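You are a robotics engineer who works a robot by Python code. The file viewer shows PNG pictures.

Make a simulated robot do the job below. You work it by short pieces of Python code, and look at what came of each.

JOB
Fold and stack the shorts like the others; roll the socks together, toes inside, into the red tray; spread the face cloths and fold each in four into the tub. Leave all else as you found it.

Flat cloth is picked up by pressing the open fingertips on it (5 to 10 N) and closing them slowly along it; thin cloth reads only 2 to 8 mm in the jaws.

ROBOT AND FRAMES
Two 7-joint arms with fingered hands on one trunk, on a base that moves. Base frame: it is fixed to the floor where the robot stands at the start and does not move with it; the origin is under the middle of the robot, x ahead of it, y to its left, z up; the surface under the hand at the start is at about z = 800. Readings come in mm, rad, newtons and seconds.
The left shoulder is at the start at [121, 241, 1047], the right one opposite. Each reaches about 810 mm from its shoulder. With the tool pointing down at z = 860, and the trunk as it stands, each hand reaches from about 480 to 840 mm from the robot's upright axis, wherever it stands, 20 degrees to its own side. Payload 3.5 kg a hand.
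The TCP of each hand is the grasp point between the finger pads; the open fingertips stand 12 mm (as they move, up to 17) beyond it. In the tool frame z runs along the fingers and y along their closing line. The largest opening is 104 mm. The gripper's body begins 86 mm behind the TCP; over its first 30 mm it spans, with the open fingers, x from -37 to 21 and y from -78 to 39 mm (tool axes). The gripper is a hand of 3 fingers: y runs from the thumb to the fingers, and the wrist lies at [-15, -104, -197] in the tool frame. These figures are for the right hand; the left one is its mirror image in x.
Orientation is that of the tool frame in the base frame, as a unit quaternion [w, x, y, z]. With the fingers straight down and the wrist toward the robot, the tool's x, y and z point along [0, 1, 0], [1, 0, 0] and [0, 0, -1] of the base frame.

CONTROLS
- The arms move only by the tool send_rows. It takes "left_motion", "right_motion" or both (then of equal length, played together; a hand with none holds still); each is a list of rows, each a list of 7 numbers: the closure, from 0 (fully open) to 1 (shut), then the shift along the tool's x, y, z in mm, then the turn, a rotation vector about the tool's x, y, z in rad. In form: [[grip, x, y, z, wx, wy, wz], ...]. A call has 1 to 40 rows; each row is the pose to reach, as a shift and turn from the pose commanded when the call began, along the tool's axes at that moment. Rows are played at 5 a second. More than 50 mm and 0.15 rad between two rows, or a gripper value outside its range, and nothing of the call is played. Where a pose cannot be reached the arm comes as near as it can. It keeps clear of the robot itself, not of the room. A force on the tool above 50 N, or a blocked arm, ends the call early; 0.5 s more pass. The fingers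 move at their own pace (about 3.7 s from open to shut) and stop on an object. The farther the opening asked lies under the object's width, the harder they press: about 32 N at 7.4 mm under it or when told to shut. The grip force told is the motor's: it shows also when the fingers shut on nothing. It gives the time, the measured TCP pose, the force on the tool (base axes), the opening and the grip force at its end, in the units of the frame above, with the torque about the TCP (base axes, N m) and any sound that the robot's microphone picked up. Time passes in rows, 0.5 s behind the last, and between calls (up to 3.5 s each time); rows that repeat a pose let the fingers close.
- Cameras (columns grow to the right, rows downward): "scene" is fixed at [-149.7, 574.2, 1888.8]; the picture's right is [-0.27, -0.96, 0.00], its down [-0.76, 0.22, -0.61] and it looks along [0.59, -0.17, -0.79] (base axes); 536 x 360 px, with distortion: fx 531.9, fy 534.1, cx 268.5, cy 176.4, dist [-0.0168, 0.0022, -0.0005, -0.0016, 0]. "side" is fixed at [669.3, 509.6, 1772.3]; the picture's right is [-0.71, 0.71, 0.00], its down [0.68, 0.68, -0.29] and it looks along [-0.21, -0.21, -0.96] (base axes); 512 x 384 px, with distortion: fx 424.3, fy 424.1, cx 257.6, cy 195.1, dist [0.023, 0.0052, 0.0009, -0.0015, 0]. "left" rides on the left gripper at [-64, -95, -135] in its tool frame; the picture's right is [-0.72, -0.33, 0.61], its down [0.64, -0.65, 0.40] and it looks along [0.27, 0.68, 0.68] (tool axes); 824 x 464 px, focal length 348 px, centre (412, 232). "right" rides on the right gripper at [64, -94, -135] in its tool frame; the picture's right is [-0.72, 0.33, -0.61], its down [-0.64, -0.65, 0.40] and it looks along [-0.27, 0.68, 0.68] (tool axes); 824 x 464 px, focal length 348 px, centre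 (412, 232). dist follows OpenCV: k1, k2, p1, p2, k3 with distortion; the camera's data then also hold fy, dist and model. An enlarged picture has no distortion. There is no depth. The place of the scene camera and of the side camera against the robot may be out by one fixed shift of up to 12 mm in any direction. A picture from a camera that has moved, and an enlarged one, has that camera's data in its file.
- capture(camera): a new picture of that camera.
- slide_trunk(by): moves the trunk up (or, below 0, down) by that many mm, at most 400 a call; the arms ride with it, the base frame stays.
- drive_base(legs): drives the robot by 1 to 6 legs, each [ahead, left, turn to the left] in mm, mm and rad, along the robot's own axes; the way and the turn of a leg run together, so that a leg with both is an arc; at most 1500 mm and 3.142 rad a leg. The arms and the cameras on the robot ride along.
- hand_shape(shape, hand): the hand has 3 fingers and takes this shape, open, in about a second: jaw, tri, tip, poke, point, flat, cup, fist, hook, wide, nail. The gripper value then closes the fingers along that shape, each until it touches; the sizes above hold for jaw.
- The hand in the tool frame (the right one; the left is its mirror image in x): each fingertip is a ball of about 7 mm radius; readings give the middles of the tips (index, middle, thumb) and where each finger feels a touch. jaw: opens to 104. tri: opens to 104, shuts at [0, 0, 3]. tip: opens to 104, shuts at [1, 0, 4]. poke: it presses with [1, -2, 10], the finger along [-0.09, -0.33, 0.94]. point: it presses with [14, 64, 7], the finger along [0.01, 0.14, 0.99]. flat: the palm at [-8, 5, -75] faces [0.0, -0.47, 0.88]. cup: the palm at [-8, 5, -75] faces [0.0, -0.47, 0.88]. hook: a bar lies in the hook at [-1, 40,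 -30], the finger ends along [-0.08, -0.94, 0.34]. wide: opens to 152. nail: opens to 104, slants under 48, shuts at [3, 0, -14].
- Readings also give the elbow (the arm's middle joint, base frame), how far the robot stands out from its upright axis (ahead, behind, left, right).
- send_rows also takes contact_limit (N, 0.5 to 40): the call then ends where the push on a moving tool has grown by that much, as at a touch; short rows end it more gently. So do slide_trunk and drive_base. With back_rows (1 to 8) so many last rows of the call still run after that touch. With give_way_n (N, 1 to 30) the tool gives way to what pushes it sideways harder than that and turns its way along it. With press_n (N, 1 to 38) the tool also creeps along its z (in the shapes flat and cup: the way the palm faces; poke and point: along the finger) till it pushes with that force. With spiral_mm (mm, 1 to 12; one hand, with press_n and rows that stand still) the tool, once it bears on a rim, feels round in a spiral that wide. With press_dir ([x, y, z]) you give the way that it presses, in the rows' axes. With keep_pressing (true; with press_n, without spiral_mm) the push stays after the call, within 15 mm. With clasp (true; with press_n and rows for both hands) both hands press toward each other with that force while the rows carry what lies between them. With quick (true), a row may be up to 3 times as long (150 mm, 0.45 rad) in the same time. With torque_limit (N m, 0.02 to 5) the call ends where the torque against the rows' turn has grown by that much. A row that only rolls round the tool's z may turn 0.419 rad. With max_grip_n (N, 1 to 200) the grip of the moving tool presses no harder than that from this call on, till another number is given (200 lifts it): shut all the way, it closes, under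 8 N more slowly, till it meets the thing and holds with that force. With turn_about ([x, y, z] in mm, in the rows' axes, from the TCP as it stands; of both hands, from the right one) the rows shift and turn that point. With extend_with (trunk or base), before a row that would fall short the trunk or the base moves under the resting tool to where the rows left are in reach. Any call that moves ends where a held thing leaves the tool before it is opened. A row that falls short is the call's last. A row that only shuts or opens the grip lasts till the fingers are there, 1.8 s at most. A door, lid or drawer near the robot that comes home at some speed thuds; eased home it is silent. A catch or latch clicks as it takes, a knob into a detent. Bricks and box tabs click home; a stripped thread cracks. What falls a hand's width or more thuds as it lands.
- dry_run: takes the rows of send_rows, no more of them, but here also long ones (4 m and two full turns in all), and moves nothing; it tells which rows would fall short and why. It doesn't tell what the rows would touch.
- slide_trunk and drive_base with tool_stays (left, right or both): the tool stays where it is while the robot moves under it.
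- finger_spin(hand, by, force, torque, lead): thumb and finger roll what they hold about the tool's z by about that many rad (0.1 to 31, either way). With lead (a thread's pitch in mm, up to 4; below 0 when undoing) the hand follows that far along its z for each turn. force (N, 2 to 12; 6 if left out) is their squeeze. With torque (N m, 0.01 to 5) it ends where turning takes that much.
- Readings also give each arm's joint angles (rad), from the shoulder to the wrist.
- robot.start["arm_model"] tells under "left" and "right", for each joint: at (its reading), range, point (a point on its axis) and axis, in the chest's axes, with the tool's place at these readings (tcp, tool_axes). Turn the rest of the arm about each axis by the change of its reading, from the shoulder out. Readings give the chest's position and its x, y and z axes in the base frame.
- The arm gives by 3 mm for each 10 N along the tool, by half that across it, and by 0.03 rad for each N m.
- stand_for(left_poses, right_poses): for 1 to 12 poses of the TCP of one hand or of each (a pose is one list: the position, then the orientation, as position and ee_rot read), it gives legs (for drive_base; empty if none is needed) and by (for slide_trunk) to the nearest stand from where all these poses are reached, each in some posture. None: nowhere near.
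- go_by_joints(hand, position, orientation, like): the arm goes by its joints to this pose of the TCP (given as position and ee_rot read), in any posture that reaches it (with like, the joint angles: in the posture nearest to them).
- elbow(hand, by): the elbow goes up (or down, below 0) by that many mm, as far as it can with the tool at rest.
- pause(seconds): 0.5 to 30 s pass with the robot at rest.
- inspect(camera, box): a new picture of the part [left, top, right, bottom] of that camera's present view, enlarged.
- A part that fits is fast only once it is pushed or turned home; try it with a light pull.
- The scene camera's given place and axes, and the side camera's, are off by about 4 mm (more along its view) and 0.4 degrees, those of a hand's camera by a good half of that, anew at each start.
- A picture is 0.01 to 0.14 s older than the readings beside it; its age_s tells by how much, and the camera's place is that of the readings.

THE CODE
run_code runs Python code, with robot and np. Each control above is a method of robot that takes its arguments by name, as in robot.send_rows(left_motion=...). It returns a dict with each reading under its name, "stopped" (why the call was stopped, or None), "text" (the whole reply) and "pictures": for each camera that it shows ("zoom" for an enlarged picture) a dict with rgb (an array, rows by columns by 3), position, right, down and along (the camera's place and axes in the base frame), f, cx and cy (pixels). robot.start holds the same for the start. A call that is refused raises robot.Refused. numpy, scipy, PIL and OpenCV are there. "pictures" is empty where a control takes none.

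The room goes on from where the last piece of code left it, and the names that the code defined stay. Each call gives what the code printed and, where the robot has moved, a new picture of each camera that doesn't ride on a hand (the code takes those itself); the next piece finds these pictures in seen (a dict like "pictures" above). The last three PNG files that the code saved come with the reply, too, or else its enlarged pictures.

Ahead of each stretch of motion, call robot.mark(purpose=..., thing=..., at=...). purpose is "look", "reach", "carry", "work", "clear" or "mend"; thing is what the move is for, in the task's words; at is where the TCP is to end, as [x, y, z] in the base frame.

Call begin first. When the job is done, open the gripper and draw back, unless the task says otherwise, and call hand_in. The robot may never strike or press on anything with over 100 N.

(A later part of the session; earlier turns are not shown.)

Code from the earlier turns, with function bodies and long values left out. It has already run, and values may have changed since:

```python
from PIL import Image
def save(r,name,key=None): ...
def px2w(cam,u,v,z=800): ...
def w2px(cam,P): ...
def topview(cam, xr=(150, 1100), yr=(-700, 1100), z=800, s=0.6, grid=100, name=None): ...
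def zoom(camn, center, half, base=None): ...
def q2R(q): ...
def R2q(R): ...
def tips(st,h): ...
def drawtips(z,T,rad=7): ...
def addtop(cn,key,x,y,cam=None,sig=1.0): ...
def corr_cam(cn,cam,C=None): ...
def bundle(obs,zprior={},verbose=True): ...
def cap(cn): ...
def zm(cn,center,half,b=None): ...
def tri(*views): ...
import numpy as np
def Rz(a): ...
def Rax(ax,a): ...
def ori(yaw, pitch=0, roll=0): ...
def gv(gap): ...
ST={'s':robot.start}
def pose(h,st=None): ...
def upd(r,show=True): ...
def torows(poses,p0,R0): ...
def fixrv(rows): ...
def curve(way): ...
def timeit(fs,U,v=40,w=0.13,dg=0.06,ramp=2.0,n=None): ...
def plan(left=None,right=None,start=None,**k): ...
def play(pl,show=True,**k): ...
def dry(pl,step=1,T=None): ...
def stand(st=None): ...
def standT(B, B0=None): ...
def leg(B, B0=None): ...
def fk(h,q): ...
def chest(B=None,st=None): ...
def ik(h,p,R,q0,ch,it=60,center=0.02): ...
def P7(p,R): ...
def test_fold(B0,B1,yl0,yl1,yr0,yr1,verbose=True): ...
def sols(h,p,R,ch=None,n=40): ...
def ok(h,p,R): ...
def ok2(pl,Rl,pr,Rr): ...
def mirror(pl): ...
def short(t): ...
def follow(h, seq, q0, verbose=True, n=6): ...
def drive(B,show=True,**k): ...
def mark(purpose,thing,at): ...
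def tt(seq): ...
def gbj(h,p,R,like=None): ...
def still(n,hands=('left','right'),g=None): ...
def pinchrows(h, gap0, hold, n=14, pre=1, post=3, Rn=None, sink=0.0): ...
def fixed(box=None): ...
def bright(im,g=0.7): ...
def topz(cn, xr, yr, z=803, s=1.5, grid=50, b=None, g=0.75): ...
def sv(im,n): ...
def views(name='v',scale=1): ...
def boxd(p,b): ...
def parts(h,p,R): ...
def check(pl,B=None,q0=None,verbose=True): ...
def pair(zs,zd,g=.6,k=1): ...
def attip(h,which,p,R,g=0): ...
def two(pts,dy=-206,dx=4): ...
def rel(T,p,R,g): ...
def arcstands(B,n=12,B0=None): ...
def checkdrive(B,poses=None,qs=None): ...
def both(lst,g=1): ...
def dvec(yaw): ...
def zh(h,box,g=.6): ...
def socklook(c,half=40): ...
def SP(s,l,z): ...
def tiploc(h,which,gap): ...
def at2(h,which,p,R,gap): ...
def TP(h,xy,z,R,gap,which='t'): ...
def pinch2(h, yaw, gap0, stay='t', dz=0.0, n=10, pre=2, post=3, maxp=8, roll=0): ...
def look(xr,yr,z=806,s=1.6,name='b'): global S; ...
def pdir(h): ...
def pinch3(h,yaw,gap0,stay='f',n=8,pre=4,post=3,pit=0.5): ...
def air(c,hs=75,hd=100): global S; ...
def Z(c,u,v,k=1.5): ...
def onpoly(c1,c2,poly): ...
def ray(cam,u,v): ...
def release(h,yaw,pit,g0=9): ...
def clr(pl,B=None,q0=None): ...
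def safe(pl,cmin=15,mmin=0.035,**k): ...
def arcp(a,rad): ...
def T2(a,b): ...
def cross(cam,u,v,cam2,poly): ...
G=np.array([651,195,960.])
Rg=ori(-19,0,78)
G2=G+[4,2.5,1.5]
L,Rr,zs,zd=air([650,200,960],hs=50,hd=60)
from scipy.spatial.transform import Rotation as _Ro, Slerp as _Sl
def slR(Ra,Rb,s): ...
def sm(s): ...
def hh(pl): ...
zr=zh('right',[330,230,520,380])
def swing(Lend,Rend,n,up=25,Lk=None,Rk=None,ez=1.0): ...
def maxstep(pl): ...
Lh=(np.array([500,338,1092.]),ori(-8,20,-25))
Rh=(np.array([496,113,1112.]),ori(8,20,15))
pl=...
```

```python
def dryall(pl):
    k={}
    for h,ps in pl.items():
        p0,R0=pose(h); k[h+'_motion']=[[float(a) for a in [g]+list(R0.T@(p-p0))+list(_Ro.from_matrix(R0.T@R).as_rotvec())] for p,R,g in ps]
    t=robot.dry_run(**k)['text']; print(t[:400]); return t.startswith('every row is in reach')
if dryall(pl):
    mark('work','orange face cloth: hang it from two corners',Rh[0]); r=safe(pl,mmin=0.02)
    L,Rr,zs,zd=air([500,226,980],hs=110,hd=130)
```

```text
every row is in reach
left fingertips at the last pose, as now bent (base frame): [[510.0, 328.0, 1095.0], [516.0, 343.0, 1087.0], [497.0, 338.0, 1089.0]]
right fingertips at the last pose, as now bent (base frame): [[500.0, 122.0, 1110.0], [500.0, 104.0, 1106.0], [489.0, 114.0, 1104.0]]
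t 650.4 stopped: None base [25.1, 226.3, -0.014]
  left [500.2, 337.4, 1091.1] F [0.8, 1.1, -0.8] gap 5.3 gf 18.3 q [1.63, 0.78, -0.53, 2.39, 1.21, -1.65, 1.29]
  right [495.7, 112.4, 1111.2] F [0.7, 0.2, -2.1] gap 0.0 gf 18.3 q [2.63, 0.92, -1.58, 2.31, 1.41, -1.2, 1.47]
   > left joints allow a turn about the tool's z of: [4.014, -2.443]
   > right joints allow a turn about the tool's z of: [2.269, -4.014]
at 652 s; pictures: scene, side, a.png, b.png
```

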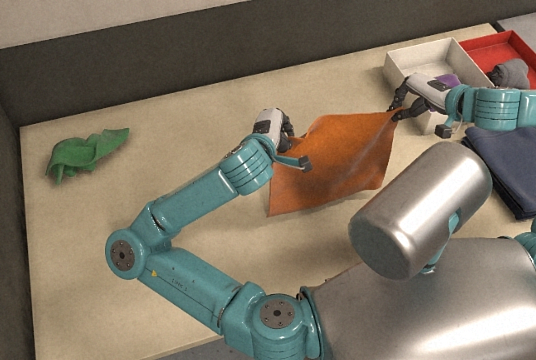

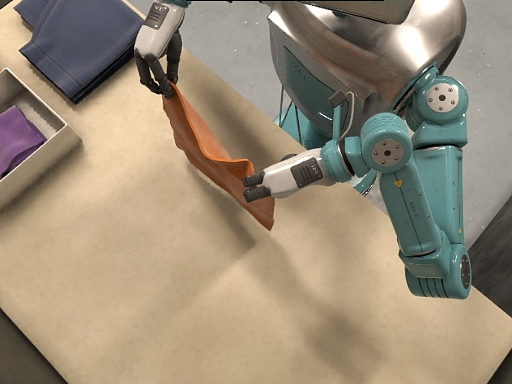

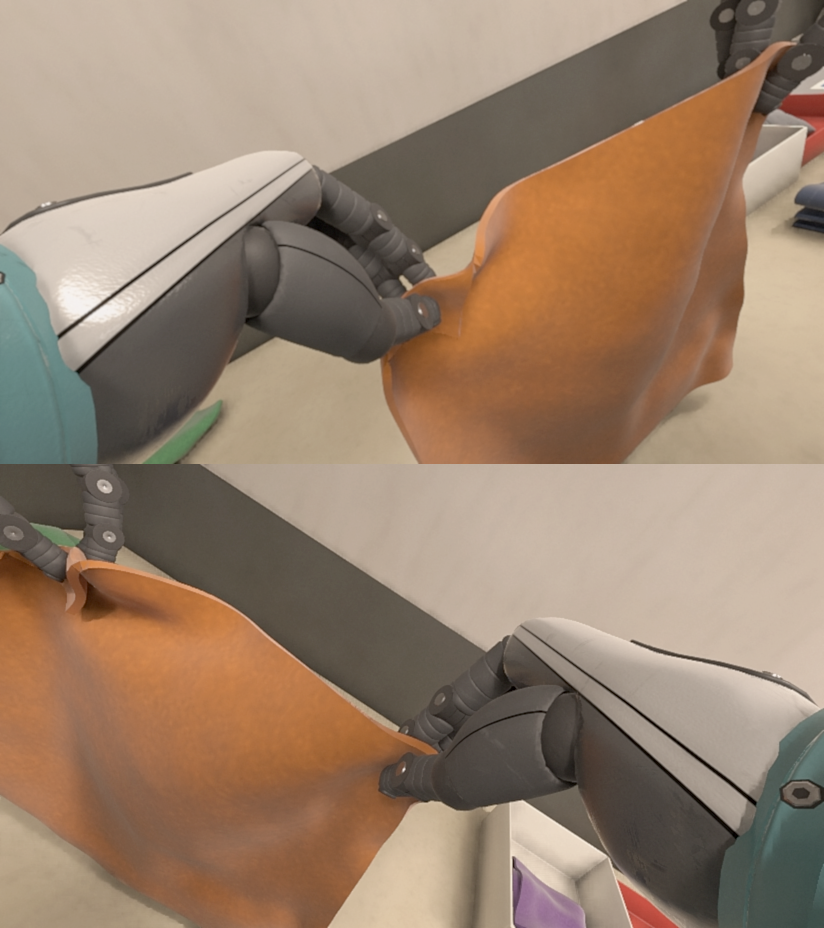

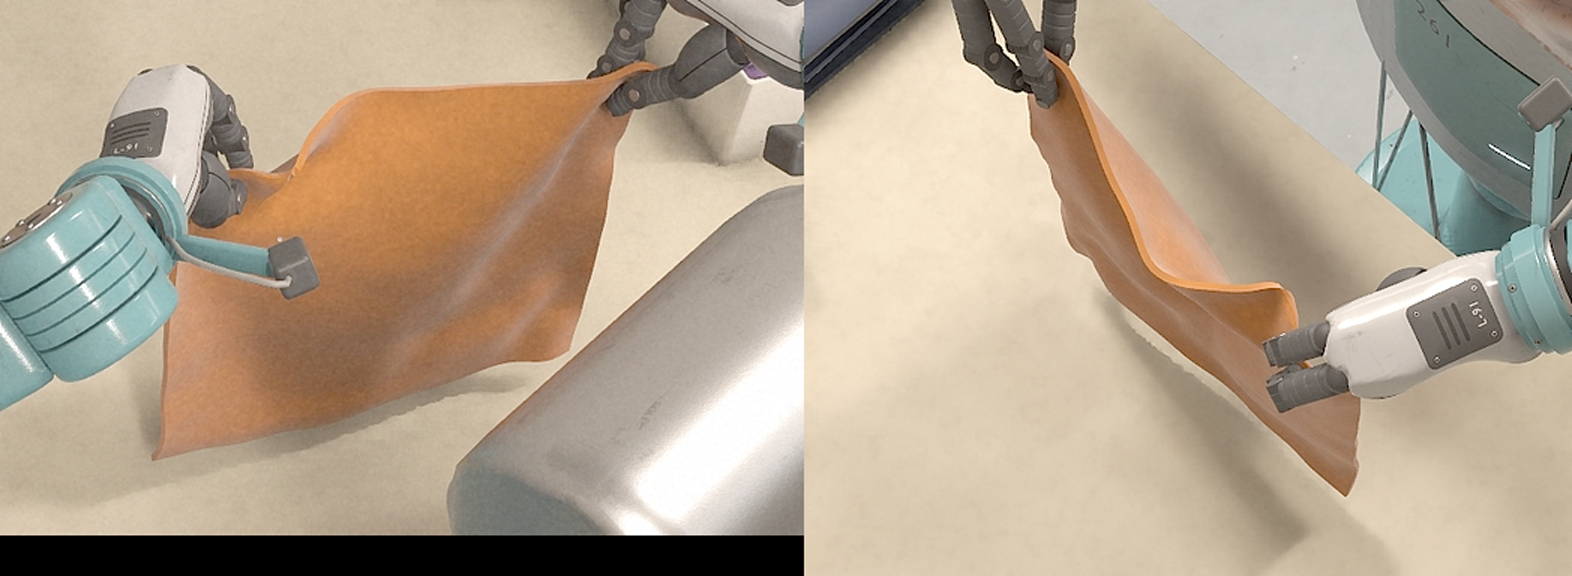

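```python
print('BL',tri(Z(zs,153,459),Z(zd,1346,495)))
print('BR',tri(Z(zs,570,349),(L,730,376)), tri(Z(zs,570,349),Z(zd,1072,243)))
print('topmid',tri(Z(zs,355,92),Z(zd,1152,277)), 'Rtab',tri(Z(zs,650,63),Z(zd,1050,52)))
```

```text
BL (array([499.5, 382.4, 837.7]), [0.3, 0.3])
BR (array([510.1,  85.7, 824.9]), [6.2, 6.2]) (array([508.8,  83.1, 837. ]), [2.6, 2.6])
topmid (array([ 534.6,  253.1, 1108. ]), [1.8, 1.8]) Rtab (array([ 485.1,  109.6, 1134.1]), [5.8, 5.8])
at 652 s; pictures: none, as the robot has not moved
```

```python
wl=[(np.array([480,338,1066.]),ori(-8,14,-25),1.0),(np.array([490,338,1053.]),ori(-8,14,-25),1.0),(np.array([538,338,1034.]),ori(-6,14,-25),1.0),(np.array([640,338,935.]),ori(0,3,-23),1.0),(np.array([738,338,830.]),ori(4,-8,-20),1.0)]
wr=[(np.array([477,113,1086.]),ori(8,14,15),1.0),(np.array([487,113,1073.]),ori(8,14,15),1.0),(np.array([535,113,1054.]),ori(7,14,15),1.0),(np.array([648,112,945.]),ori(4,2,15),1.0),(np.array([757,111,829.]),ori(2,-10,15),1.0)]
pl=plan(left=wl,right=wr,v=17); print(len(pl['left'])); check(pl); print(hh(pl),max(np.linalg.norm(a[0]-b[0]) for a,b in zip(pl['left'],pl['right'])))
if dryall(pl):
    mark('work','orange face cloth: spread it on the table',wr[-1][0]); r=safe(pl,mmin=0.02)
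    look((440,840),(20,440),z=804,s=1.8,name='c'); L,Rr=views('a')
```

```text
27
left clearance (80, 'palm', 'table', 26) joint margin (np.float64(0.08), 4, 2) ikerr 0 q_end [ 1.45  0.39 -0.91  1.21  0.92 -1.28  0.83]
right clearance (82, 'palm', 'table', 26) joint margin (np.float64(0.17), 4, 1) ikerr 0 q_end [ 1.89  0.27 -1.77  0.85  1.66 -0.93  0.65]
(129, 'cam', 'cam', 25) 227.7959613338217
every row is in reach
left fingertips at the last pose, as now bent (base frame): [[750.0, 328.0, 828.0], [747.0, 345.0, 822.0], [734.0, 334.0, 831.0]]
right fingertips at the last pose, as now bent (base frame): [[760.0, 120.0, 825.0], [756.0, 102.0, 822.0], [748.0, 112.0, 826.0]]
t 658.0 stopped: None base [25.1, 226.3, -0.014]
  left [739.3, 336.6, 830.2] F [0.8, 0.5, -0.3] gap 5.1 gf 17.8 q [1.44, 0.38, -0.9, 1.2, 0.92, -1.28, 0.81]
  right [756.0, 111.9, 828.6] F [0.6, -0.6, 0.3] gap 0.0 gf 18.0 q [1.87, 0.27, -1.73, 0.85, 1.63, -0.95, 0.66]
   > left joints allow a turn about the tool's z of: [1.047, -1.047]
   > right joints allow a turn about the tool's z of: [0.698, -0.698]
at 658 s; pictures: scene, side, c.png, a.png
```

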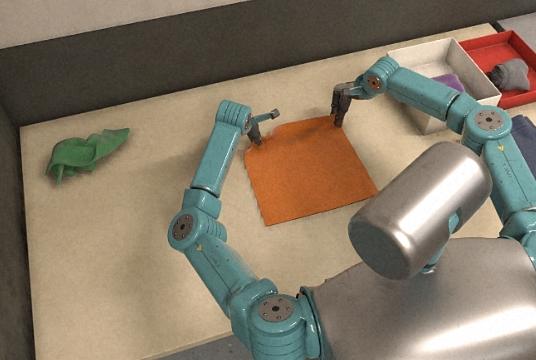

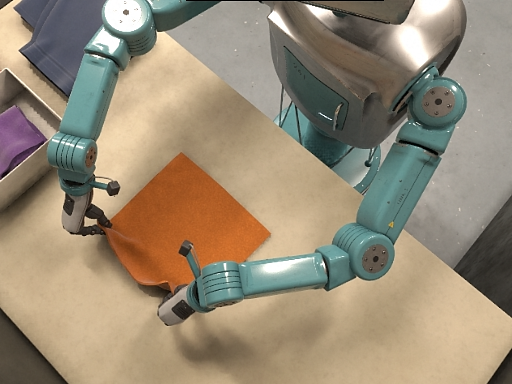

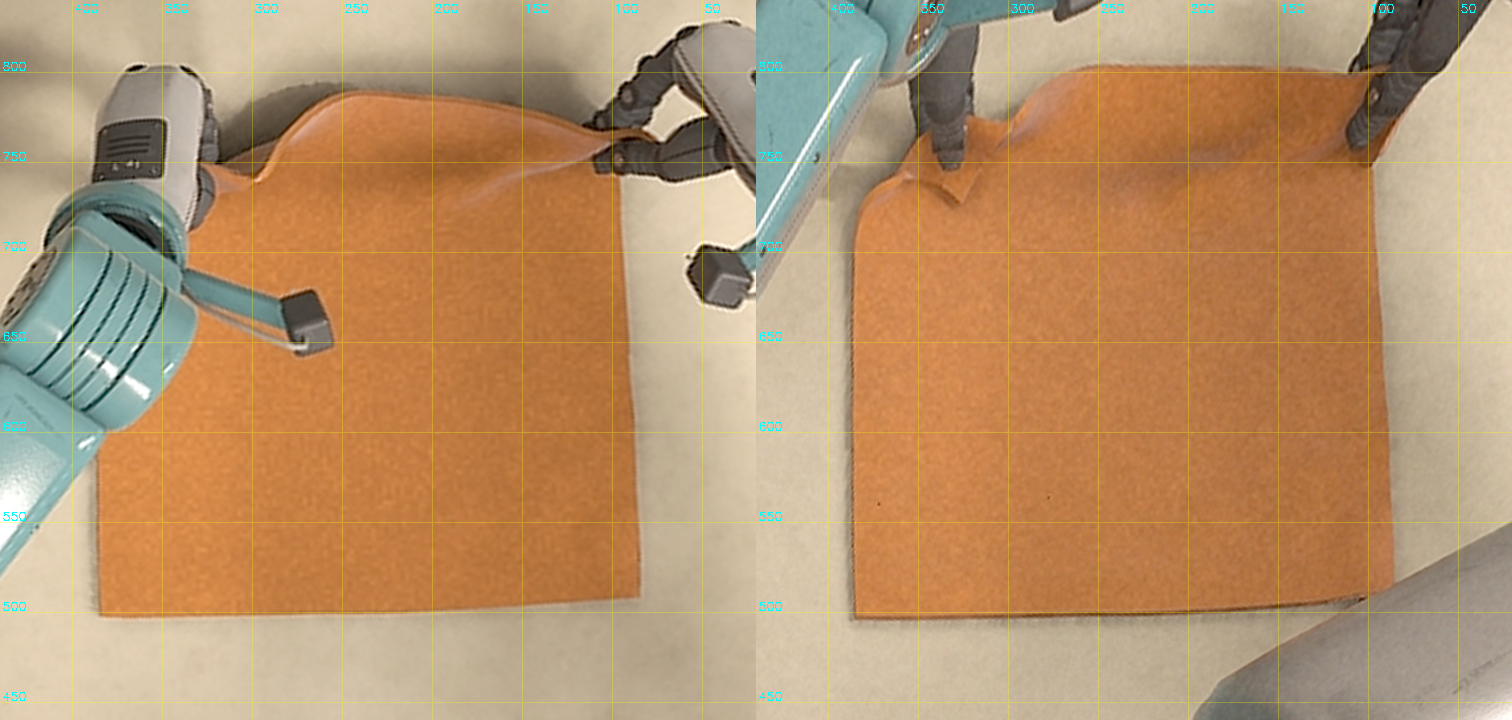

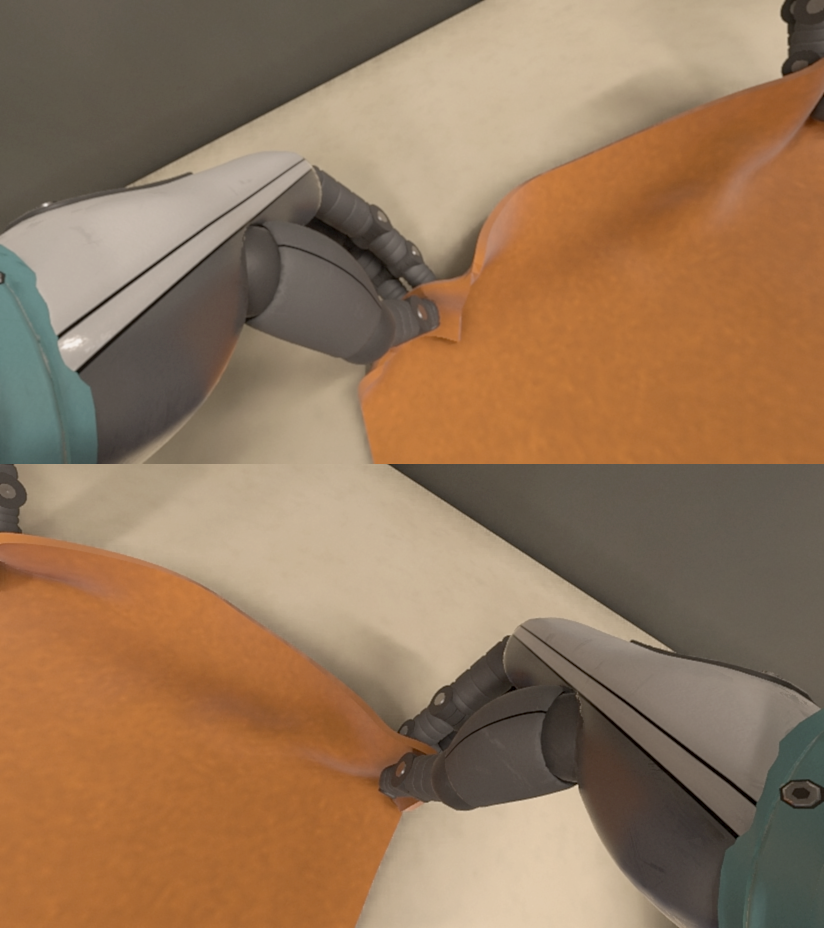

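```python
wl=[(np.array([722,337,862.]),ori(-3,-2,-18),1.0),(np.array([648,338,892.]),ori(-18,6,-12),1.0),(np.array([572,340,866.]),ori(-36,8,-4),1.0),(np.array([541,342,824.]),ori(-43,4,0),1.0)]
wr=[(np.array([738,112,868.]),ori(4,-2,14),1.0),(np.array([656,112,904.]),ori(8,10,12),1.0),(np.array([576,112,872.]),ori(13,22,8),1.0),(np.array([543,113,825.]),ori(16,28,4),1.0)]
pl=plan(left=wl,right=wr,v=17); print(len(pl['left'])); check(pl); print(hh(pl),max(np.linalg.norm(a[0]-b[0]) for a,b in zip(pl['left'],pl['right'])))
if dryall(pl):
    mark('work','orange face cloth: first fold',wr[-1][0]); r=safe(pl,mmin=0.02)
    look((440,720),(20,440),z=806,s=1.8,name='c'); L,Rr=views('a')
```

```text
19
left clearance (73, 'elbow', 'table', 18) joint margin (np.float64(0.34), 4, 16) ikerr 0 q_end [ 1.2   0.85 -0.95  2.17  1.   -1.23  0.42]
right clearance (63, 'palm', 'table', 18) joint margin (np.float64(0.1), 4, 16) ikerr 0 q_end [ 1.8   0.85 -1.97  2.41  0.01 -1.19  1.76]
(127, 'cam', 'cam', 0) 229.01091677035836
every row is in reach
left fingertips at the last pose, as now bent (base frame): [[543.0, 328.0, 821.0], [556.0, 342.0, 821.0], [536.0, 345.0, 822.0]]
right fingertips at the last pose, as now bent (base frame): [[547.0, 121.0, 823.0], [549.0, 103.0, 821.0], [538.0, 111.0, 818.0]]
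t 662.4 stopped: None base [25.1, 226.3, -0.014]
  left [540.4, 341.0, 824.8] F [1.0, 0.7, 0.3] gap 4.8 gf 17.8 q [1.21, 0.85, -0.95, 2.18, 1.0, -1.23, 0.43]
  right [543.1, 111.9, 825.0] F [0.6, 0.2, -0.9] gap 0.0 gf 17.9 q [1.82, 0.85, -1.99, 2.42, 0.01, -1.18, 1.77]
   > left joints allow a turn about the tool's z of: [3.491, -2.269]
   > right joints allow a turn about the tool's z of: [1.396, -5.76]
at 662 s; pictures: scene, side, c.png, a.png
```

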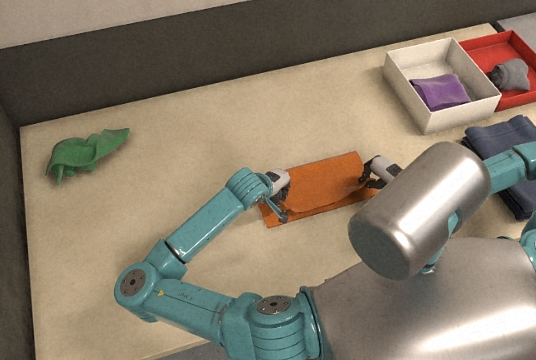

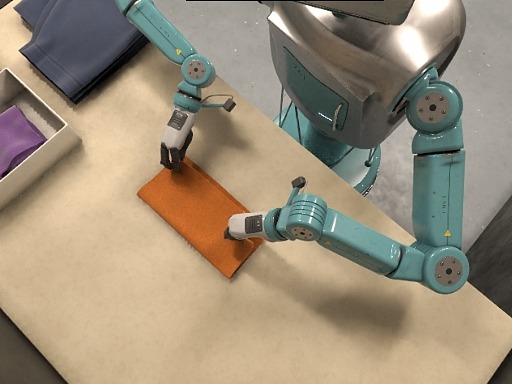

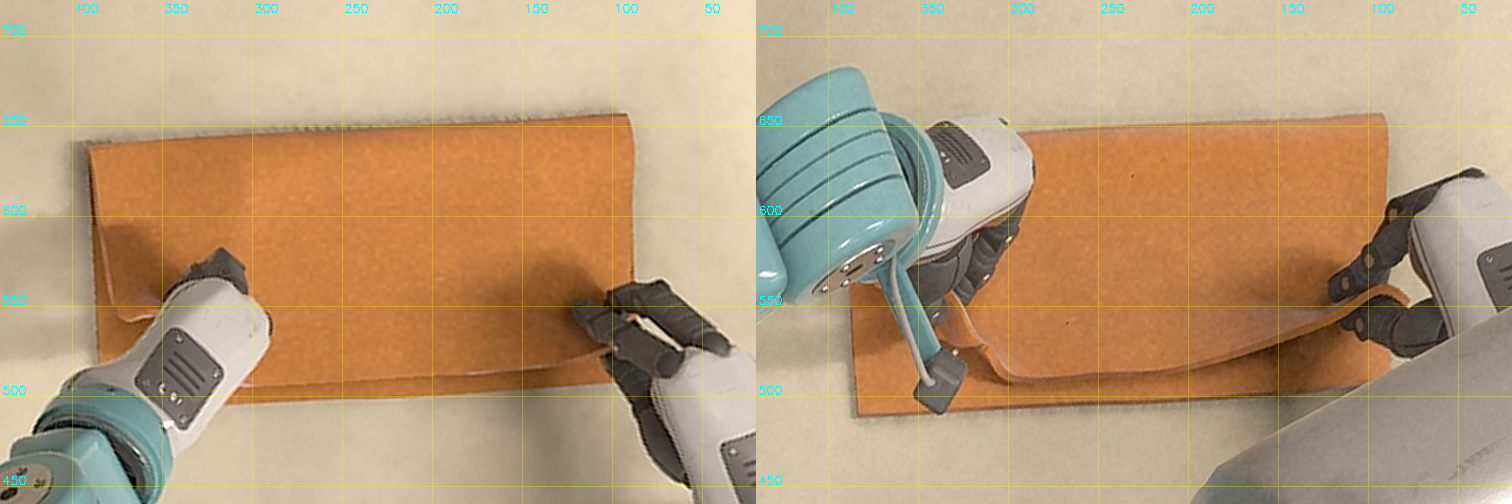

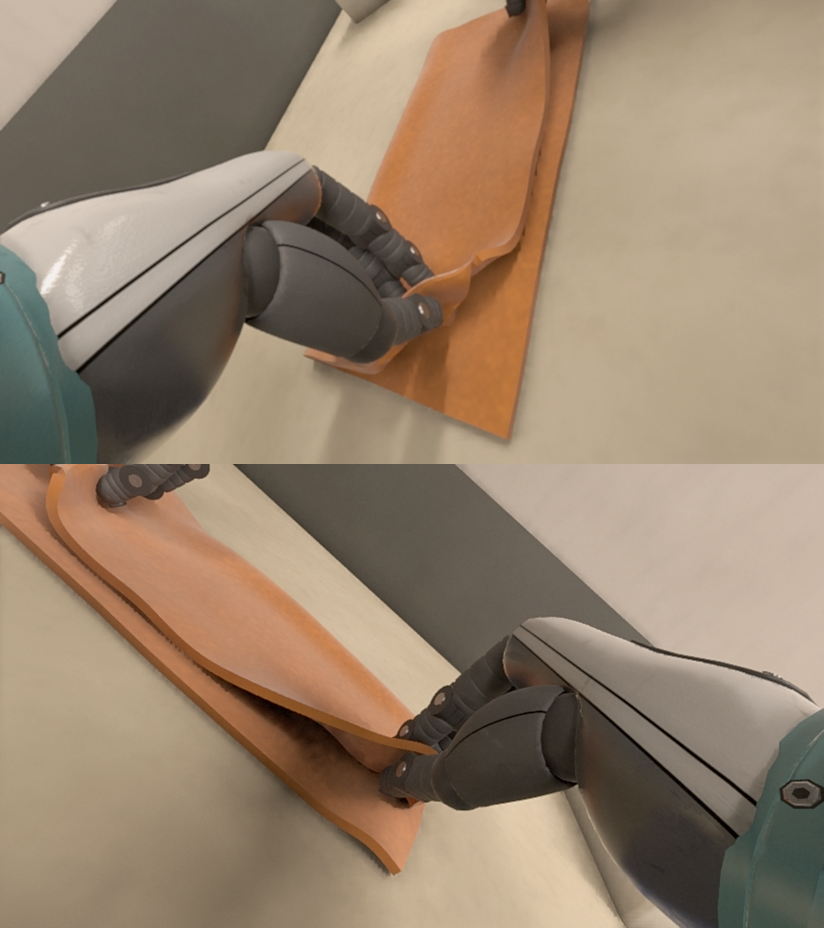

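```python
RL_=ori(-43,4); pL0=np.array([534,343,817.]); f=pL0+RL_@tiploc('left','f',5); print(f)
left=[(np.array([536,342.5,821.]),RL_,1.0),(pL0,RL_,1.0)]
for g in [12,19,26,33,40,47,52]:
    left.append(at2('left','f',[f[0],f[1],813.6],ori(-43,np.degrees(np.arctan2(1.8,g+14))),g))
left+=[at2('left','f',[f[0],f[1],z],ori(-43,1),g) for z,g in[(822,56),(840,58),(856,58)]]
t=np.array([537,112,823.])+ori(16,28,4)@tiploc('right','t',1); d=dvec(20); print(t)
right=[(np.array([539,112,824.]),ori(16,28,4),1.0),(np.array([537,112,823.]),ori(16,28,4),1.0)]
right+=[at2('right','t',t-d*b+[0,0,z],ori(16+k,pt,2),g) for g,b,z,pt,k in[(12,0,0,28,0),(22,2,0,27,1),(30,10,0,23,2),(36,22,0,17,4),(40,34,1,11,6),(42,42,4,6,8),(44,46,12,3,10),(46,46,24,1,12),(48,44,38,0,14),(48,42,52,0,16)]]
pl={'left':left,'right':right}; print(len(left),len(right),maxstep(pl)); check(pl)
for p,R,g in right[2:]: print((p+R@tiploc('right','f',104*(1-g))).round(0),end=' ')
if dryall(pl):
    mark('clear','orange face cloth: lay the corners down',right[-1][0]); r=safe(pl,mmin=0.02)
    look((440,720),(20,440),z=806,s=1.8,name='c'); L,Rr=views('a')
```

```text
[542.46328721 337.84251192 814.37072513]
[531.71181783 110.66505721 817.27697134]
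12 12 {'left': (18, np.float64(0.015)), 'right': (14, np.float64(0.11))}
left clearance (71, 'elbow', 'table', 1) joint margin (np.float64(0.25), 4, 10) ikerr 0 q_end [ 1.28  0.91 -0.9   2.26  1.14 -1.34  0.46]
right clearance (61, 'palm', 'table', 1) joint margin (np.float64(0.08), 4, 0) ikerr 0 q_end [ 2.28  0.78 -2.    2.23  1.19 -0.87  1.07]
[555. 115. 829.] [562. 117. 833.] [562. 118. 834.] [557. 117. 831.] [550. 117. 828.] [544. 117. 826.] [542. 118. 831.] [543. 121. 841.] [545. 124. 854.] [546. 127. 868.] every row is in reach
left fingertips at the last pose, as now bent (base frame): [[519.0, 349.0, 854.0], [529.0, 362.0, 854.0], [509.0, 363.0, 856.0]]
right fingertips at the last pose, as now bent (base frame): [[518.0, 122.0, 867.0], [524.0, 104.0, 867.0], [511.0, 109.0, 867.0]]
t 665.2 stopped: None base [25.1, 226.3, -0.014]
  left [515.0, 361.5, 857.6] F [0.7, 1.1, -0.3] gap 59.3 gf 0.0 q [1.28, 0.91, -0.9, 2.26, 1.13, -1.34, 0.45]
  right [518.3, 112.7, 871.0] F [0.4, -0.5, -0.1] gap 45.8 gf 0.1 q [2.27, 0.78, -1.99, 2.24, 1.18, -0.89, 1.08]
   > left joints allow a turn about the tool's z of: [3.491, -2.269]
   > right joints allow a turn about the tool's z of: [2.793, -3.665]
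at 665 s; pictures: scene, side, c.png, a.png
```

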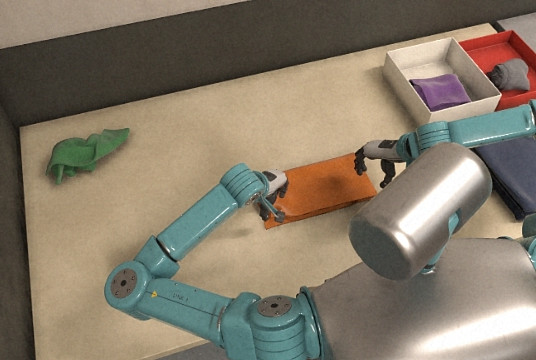

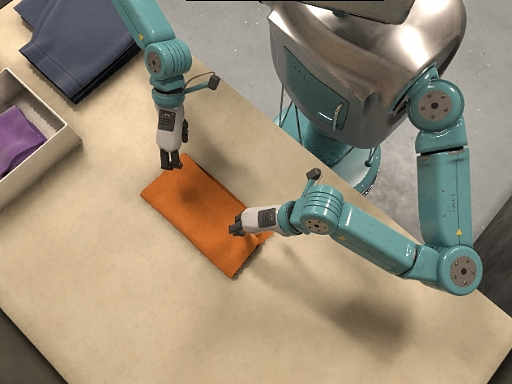

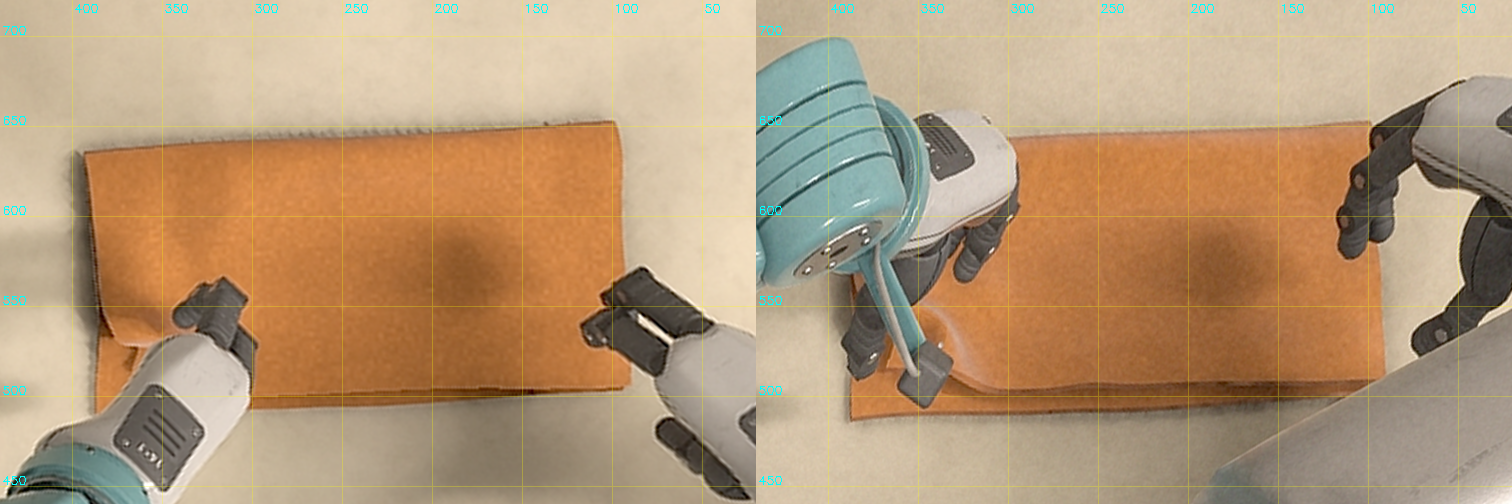

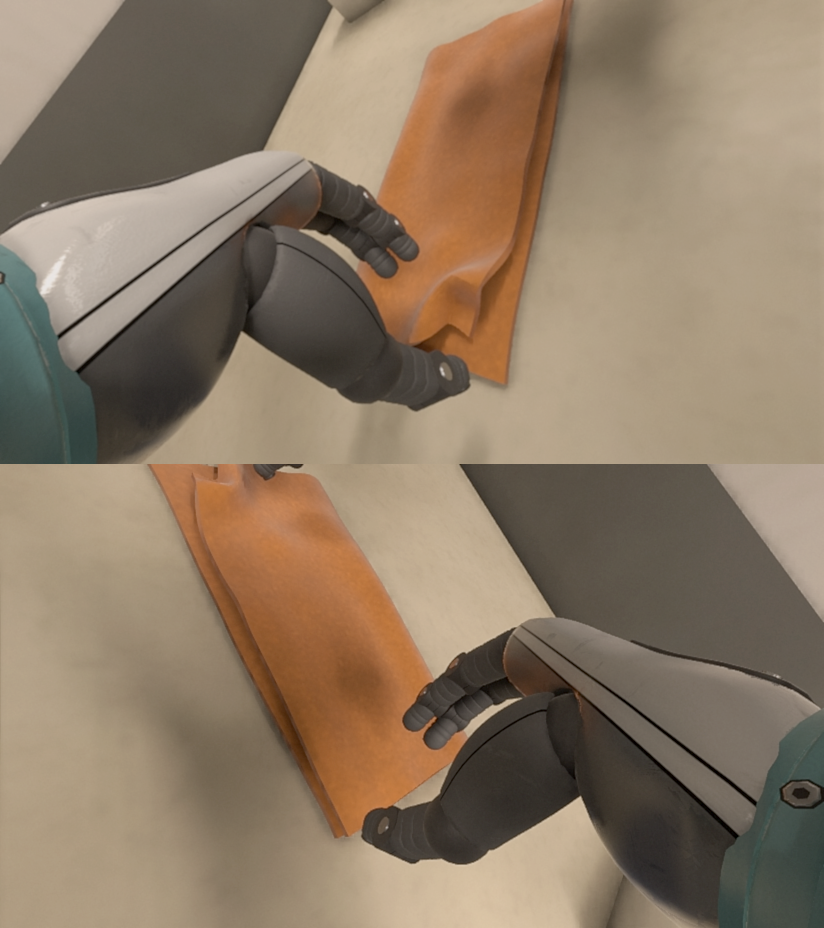

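```python
zl=zh('left',[370,220,570,400]); zs=zm('scene',[525,355,810],26); zd=zm('side',[525,355,810],30)
sv(np.hstack([np.array(Image.fromarray(bright(zl['rgb'],.7)).resize((900,507))),np.array(Image.fromarray(bright(zs['rgb'],.7)).resize((755,507)))]),'b.png')
print(px2w(L,472,337,808),px2w(L,472,337,815),px2w(L,507,385,802))
```

```text
[513.48790465 368.08817017 808.        ] [509.12906478 368.55308539 815.        ] [489.20080462 386.80534603 802.        ]
at 665 s; pictures: b.png
```

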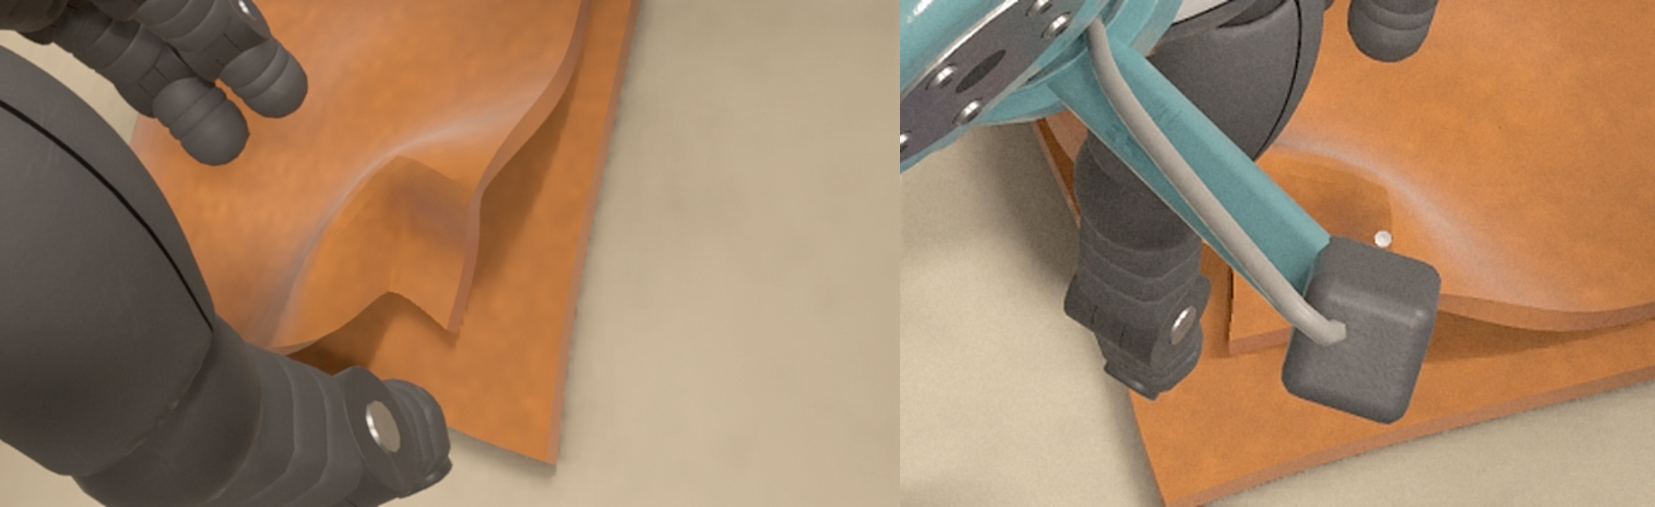

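```python
k1=824/900; k2=536/755
print(tri((zl,402*k1,157*k1),(zs,487*k2,187*k2)), tri((zl,457*k1,335*k1),(zs,331*k2,353*k2)))
print(tips(ST['s'],'left').round(1))
```

```text
(array([519.1, 339.8, 834.2]), [0.2, 0.2]) (array([509.1, 369.4, 812.5]), [0.8, 0.8])
[[537.9 333.6 853.7]
 [549.2 344.9 854.5]
 [488.3 387.2 853.9]]
at 665 s; pictures: none, as the robot has not moved
```

```python
th=np.array([513,364.5]); yy=-46; f=th+56*dvec(yy)[:2]
pl=plan(left=[TP('left',th,845,ori(yy,2),42),TP('left',th,812.3,ori(yy,2),42)],v=13)
mark('work','orange face cloth: smooth the corner',pl['left'][-1][0]); r=safe(pl); print(tips(ST['s'],'left').round(1),ST['s']['left_moment'])
zl=zh('left',[370,220,570,400]); zs=zm('scene',[525,355,810],26)
sv(np.hstack([np.array(Image.fromarray(bright(zl['rgb'],.7)).resize((900,507))),np.array(Image.fromarray(bright(zs['rgb'],.7)).resize((755,507)))]),'b.png')
```

```text
t 667.2 stopped: None base [25.1, 226.3, -0.014]
  left [532.1, 343.9, 817.6] F [0.4, 0.8, 4.4] gap 43.0 gf 0.1 q [1.22, 0.86, -0.97, 2.17, 1.05, -1.23, 0.37]
  right [517.9, 112.5, 871.2] F [0.1, -0.6, 0.3] gap 45.8 gf 0.1 q [2.27, 0.78, -1.99, 2.24, 1.18, -0.89, 1.08]
   > left joints allow a turn about the tool's z of: [3.491, -2.269]
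[[547.7 319.4 815.3]
 [559.8 331.  814. ]
 [513.3 363.6 813.2]] [-0.04, 0.11, -0.03]
at 667 s; pictures: scene, side, b.png
```

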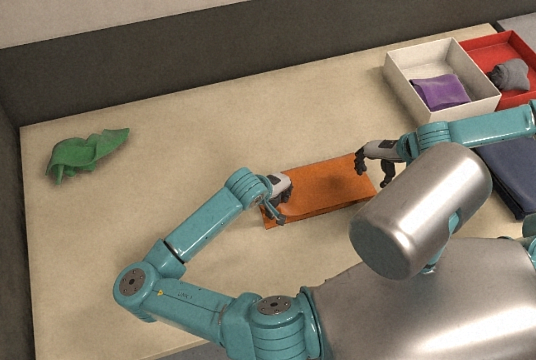

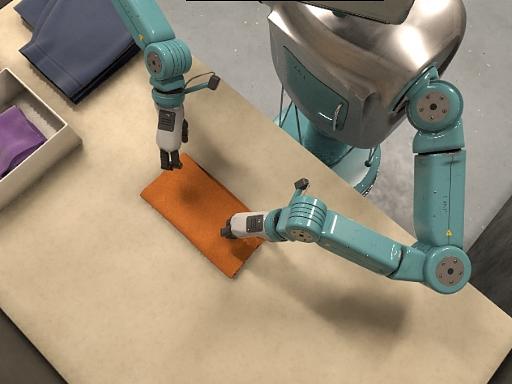

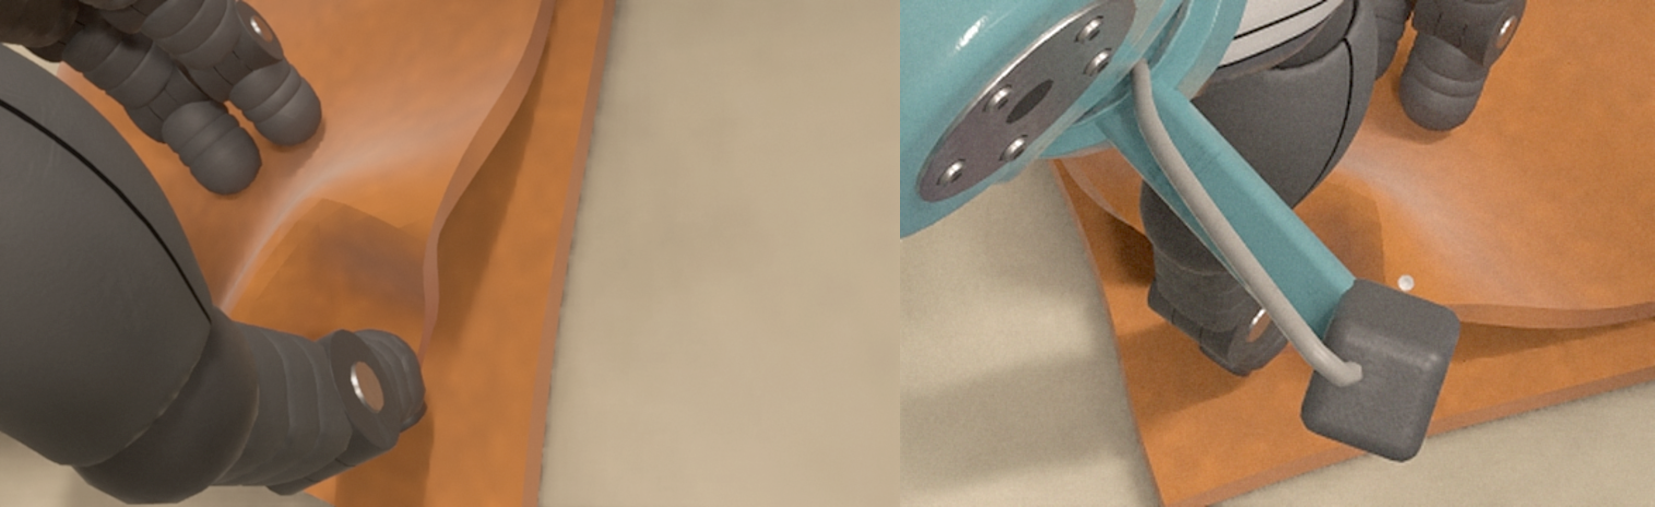

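```python
p,R=pose('left'); f=p+R@tiploc('left','f',43)
rows=[at2('left','f',f+[0,0,-0.8],ori(yy,np.degrees(np.arctan2(1.6,g+14))),g) for g in [48,53,58,63,67,70,71,72,73,74]]
rows+=[at2('left','f',f+[0,0,z],ori(yy,1),g) for z,g in[(8,77),(24,78),(44,78)]]
r=safe({'left':rows})
zl=zh('left',[370,220,570,400]); zs=zm('scene',[525,355,810],26)
sv(np.hstack([np.array(Image.fromarray(bright(zl['rgb'],.7)).resize((900,507))),np.array(Image.fromarray(bright(zs['rgb'],.7)).resize((755,507)))]),'b.png')
look((440,720),(20,440),z=806,s=1.8,name='c')
```

```text
t 671.1 stopped: None base [25.1, 226.3, -0.014]
  left [519.5, 356.1, 860.8] F [0.5, 0.9, -0.3] gap 76.8 gf 0.1 q [1.3, 0.89, -0.91, 2.22, 1.18, -1.32, 0.39]
  right [518.0, 112.5, 871.3] F [-0.1, -0.5, 0.5] gap 45.8 gf 0.1 q [2.27, 0.78, -1.99, 2.24, 1.18, -0.89, 1.08]
   > left joints allow a turn about the tool's z of: [3.491, -2.967]
at 671 s; pictures: scene, side, b.png, c.png
```

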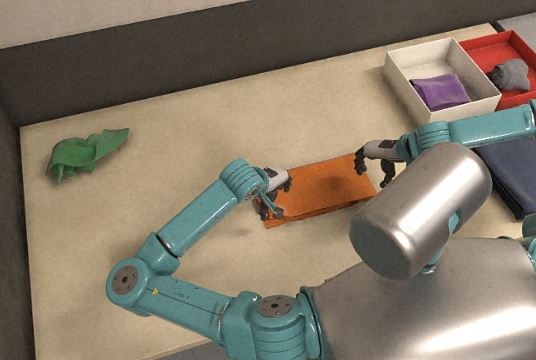

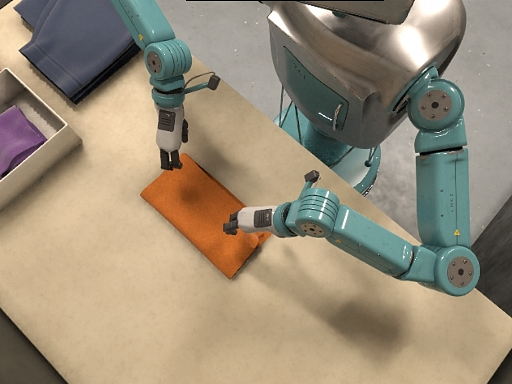

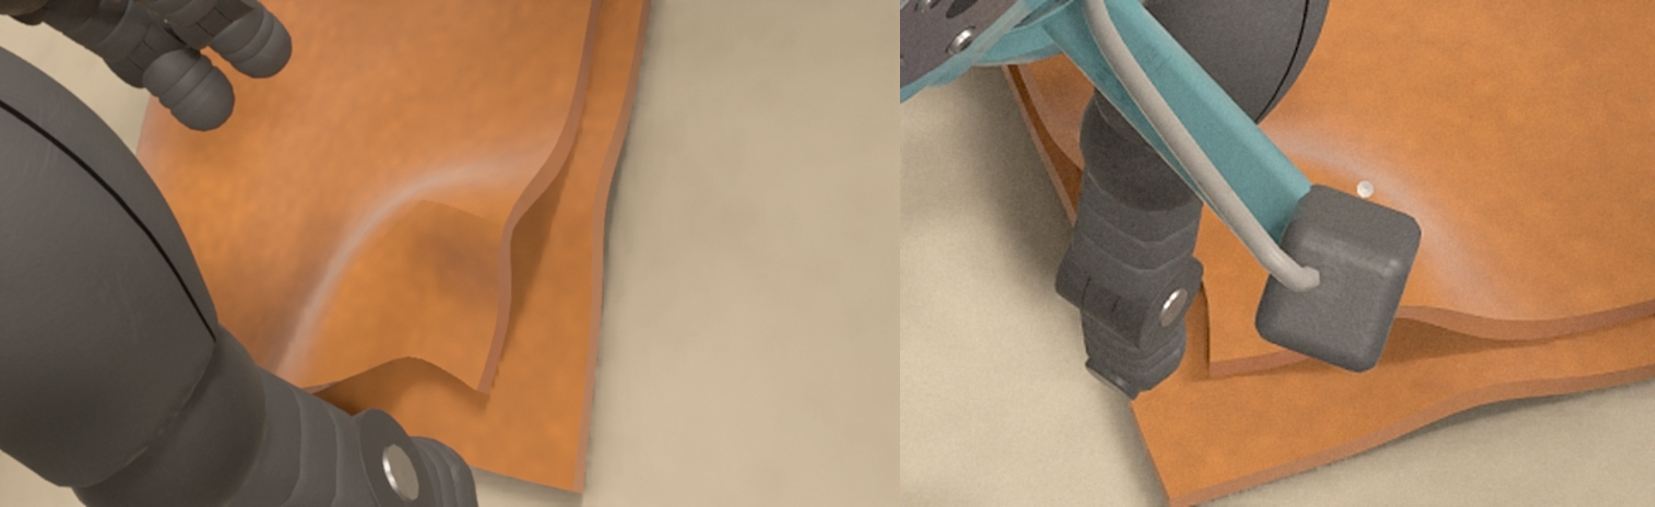

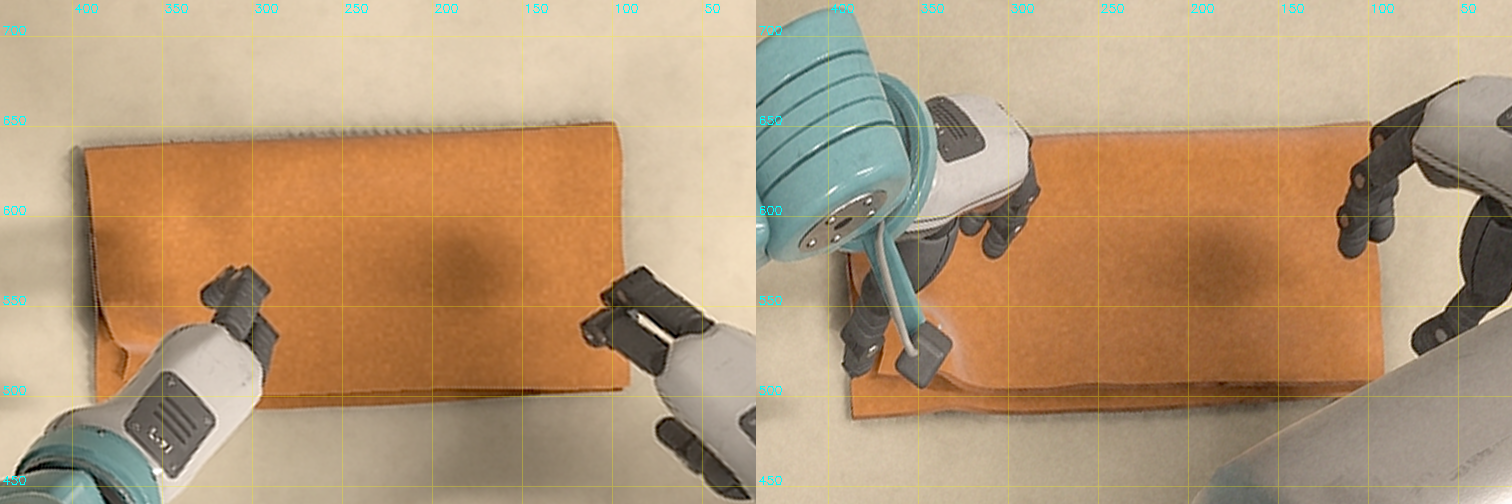

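```python
g0=52; yy=-87
wl=[TP('left',(565,260),872,ori(-62,0),60,'f'),TP('left',(577,120),856,ori(-84,-1),g0,'f'),TP('left',(577.5,99.5),828,ori(yy,0),g0,'f')]
wr=[(np.array([505,40,900.]),ori(32,2),gv(52)),(np.array([525,-15,915.]),ori(32,2),gv(60))]
pl=plan(left=wl,right=wr); check(pl); print(hh(pl))
mark('reach','orange face cloth: right end of the strip',[575,132,815]); r=safe(pl)
L,Rr=views('a'); T_=tips(ST['s'],'left'); print(T_.round(1))
sv(np.hstack([topz('left',(520,640),(60,190),z=805,s=4,grid=10),topz('right',(520,640),(60,190),z=805,s=4,grid=10)]),'b.png')
```

```text
left clearance (88, 'palm', 'table', 9) joint margin (np.float64(0.31), 4, 0) ikerr 0 q_end [ 1.5   0.11 -1.11  1.34  1.38 -1.28 -0.43]
right clearance (130, 'palm', 'table', 0) joint margin (np.float64(0.18), 4, 4) ikerr 0 q_end [ 2.44  1.21 -2.03  2.22  1.48 -0.91  0.49]
(113, 'palm', 'palm', 7)
t 673.6 stopped: None base [25.1, 226.3, -0.014]
  left [574.4, 132.4, 830.5] F [0.2, 0.8, 0.2] gap 51.5 gf 0.1 q [1.48, 0.11, -1.09, 1.34, 1.36, -1.29, -0.44]
  right [525.2, -15.1, 915.3] F [0.0, 0.2, -0.1] gap 59.3 gf 0.1 q [2.43, 1.21, -2.02, 2.21, 1.49, -0.92, 0.49]
   > left joints allow a turn about the tool's z of: [0.873, -2.443]
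   > right joints allow a turn about the tool's z of: [2.793, -3.316]
[[570.2  99.3 826.2]
 [586.4 100.1 827.1]
 [573.  166.5 827.3]]
at 674 s; pictures: scene, side, a.png, b.png
```

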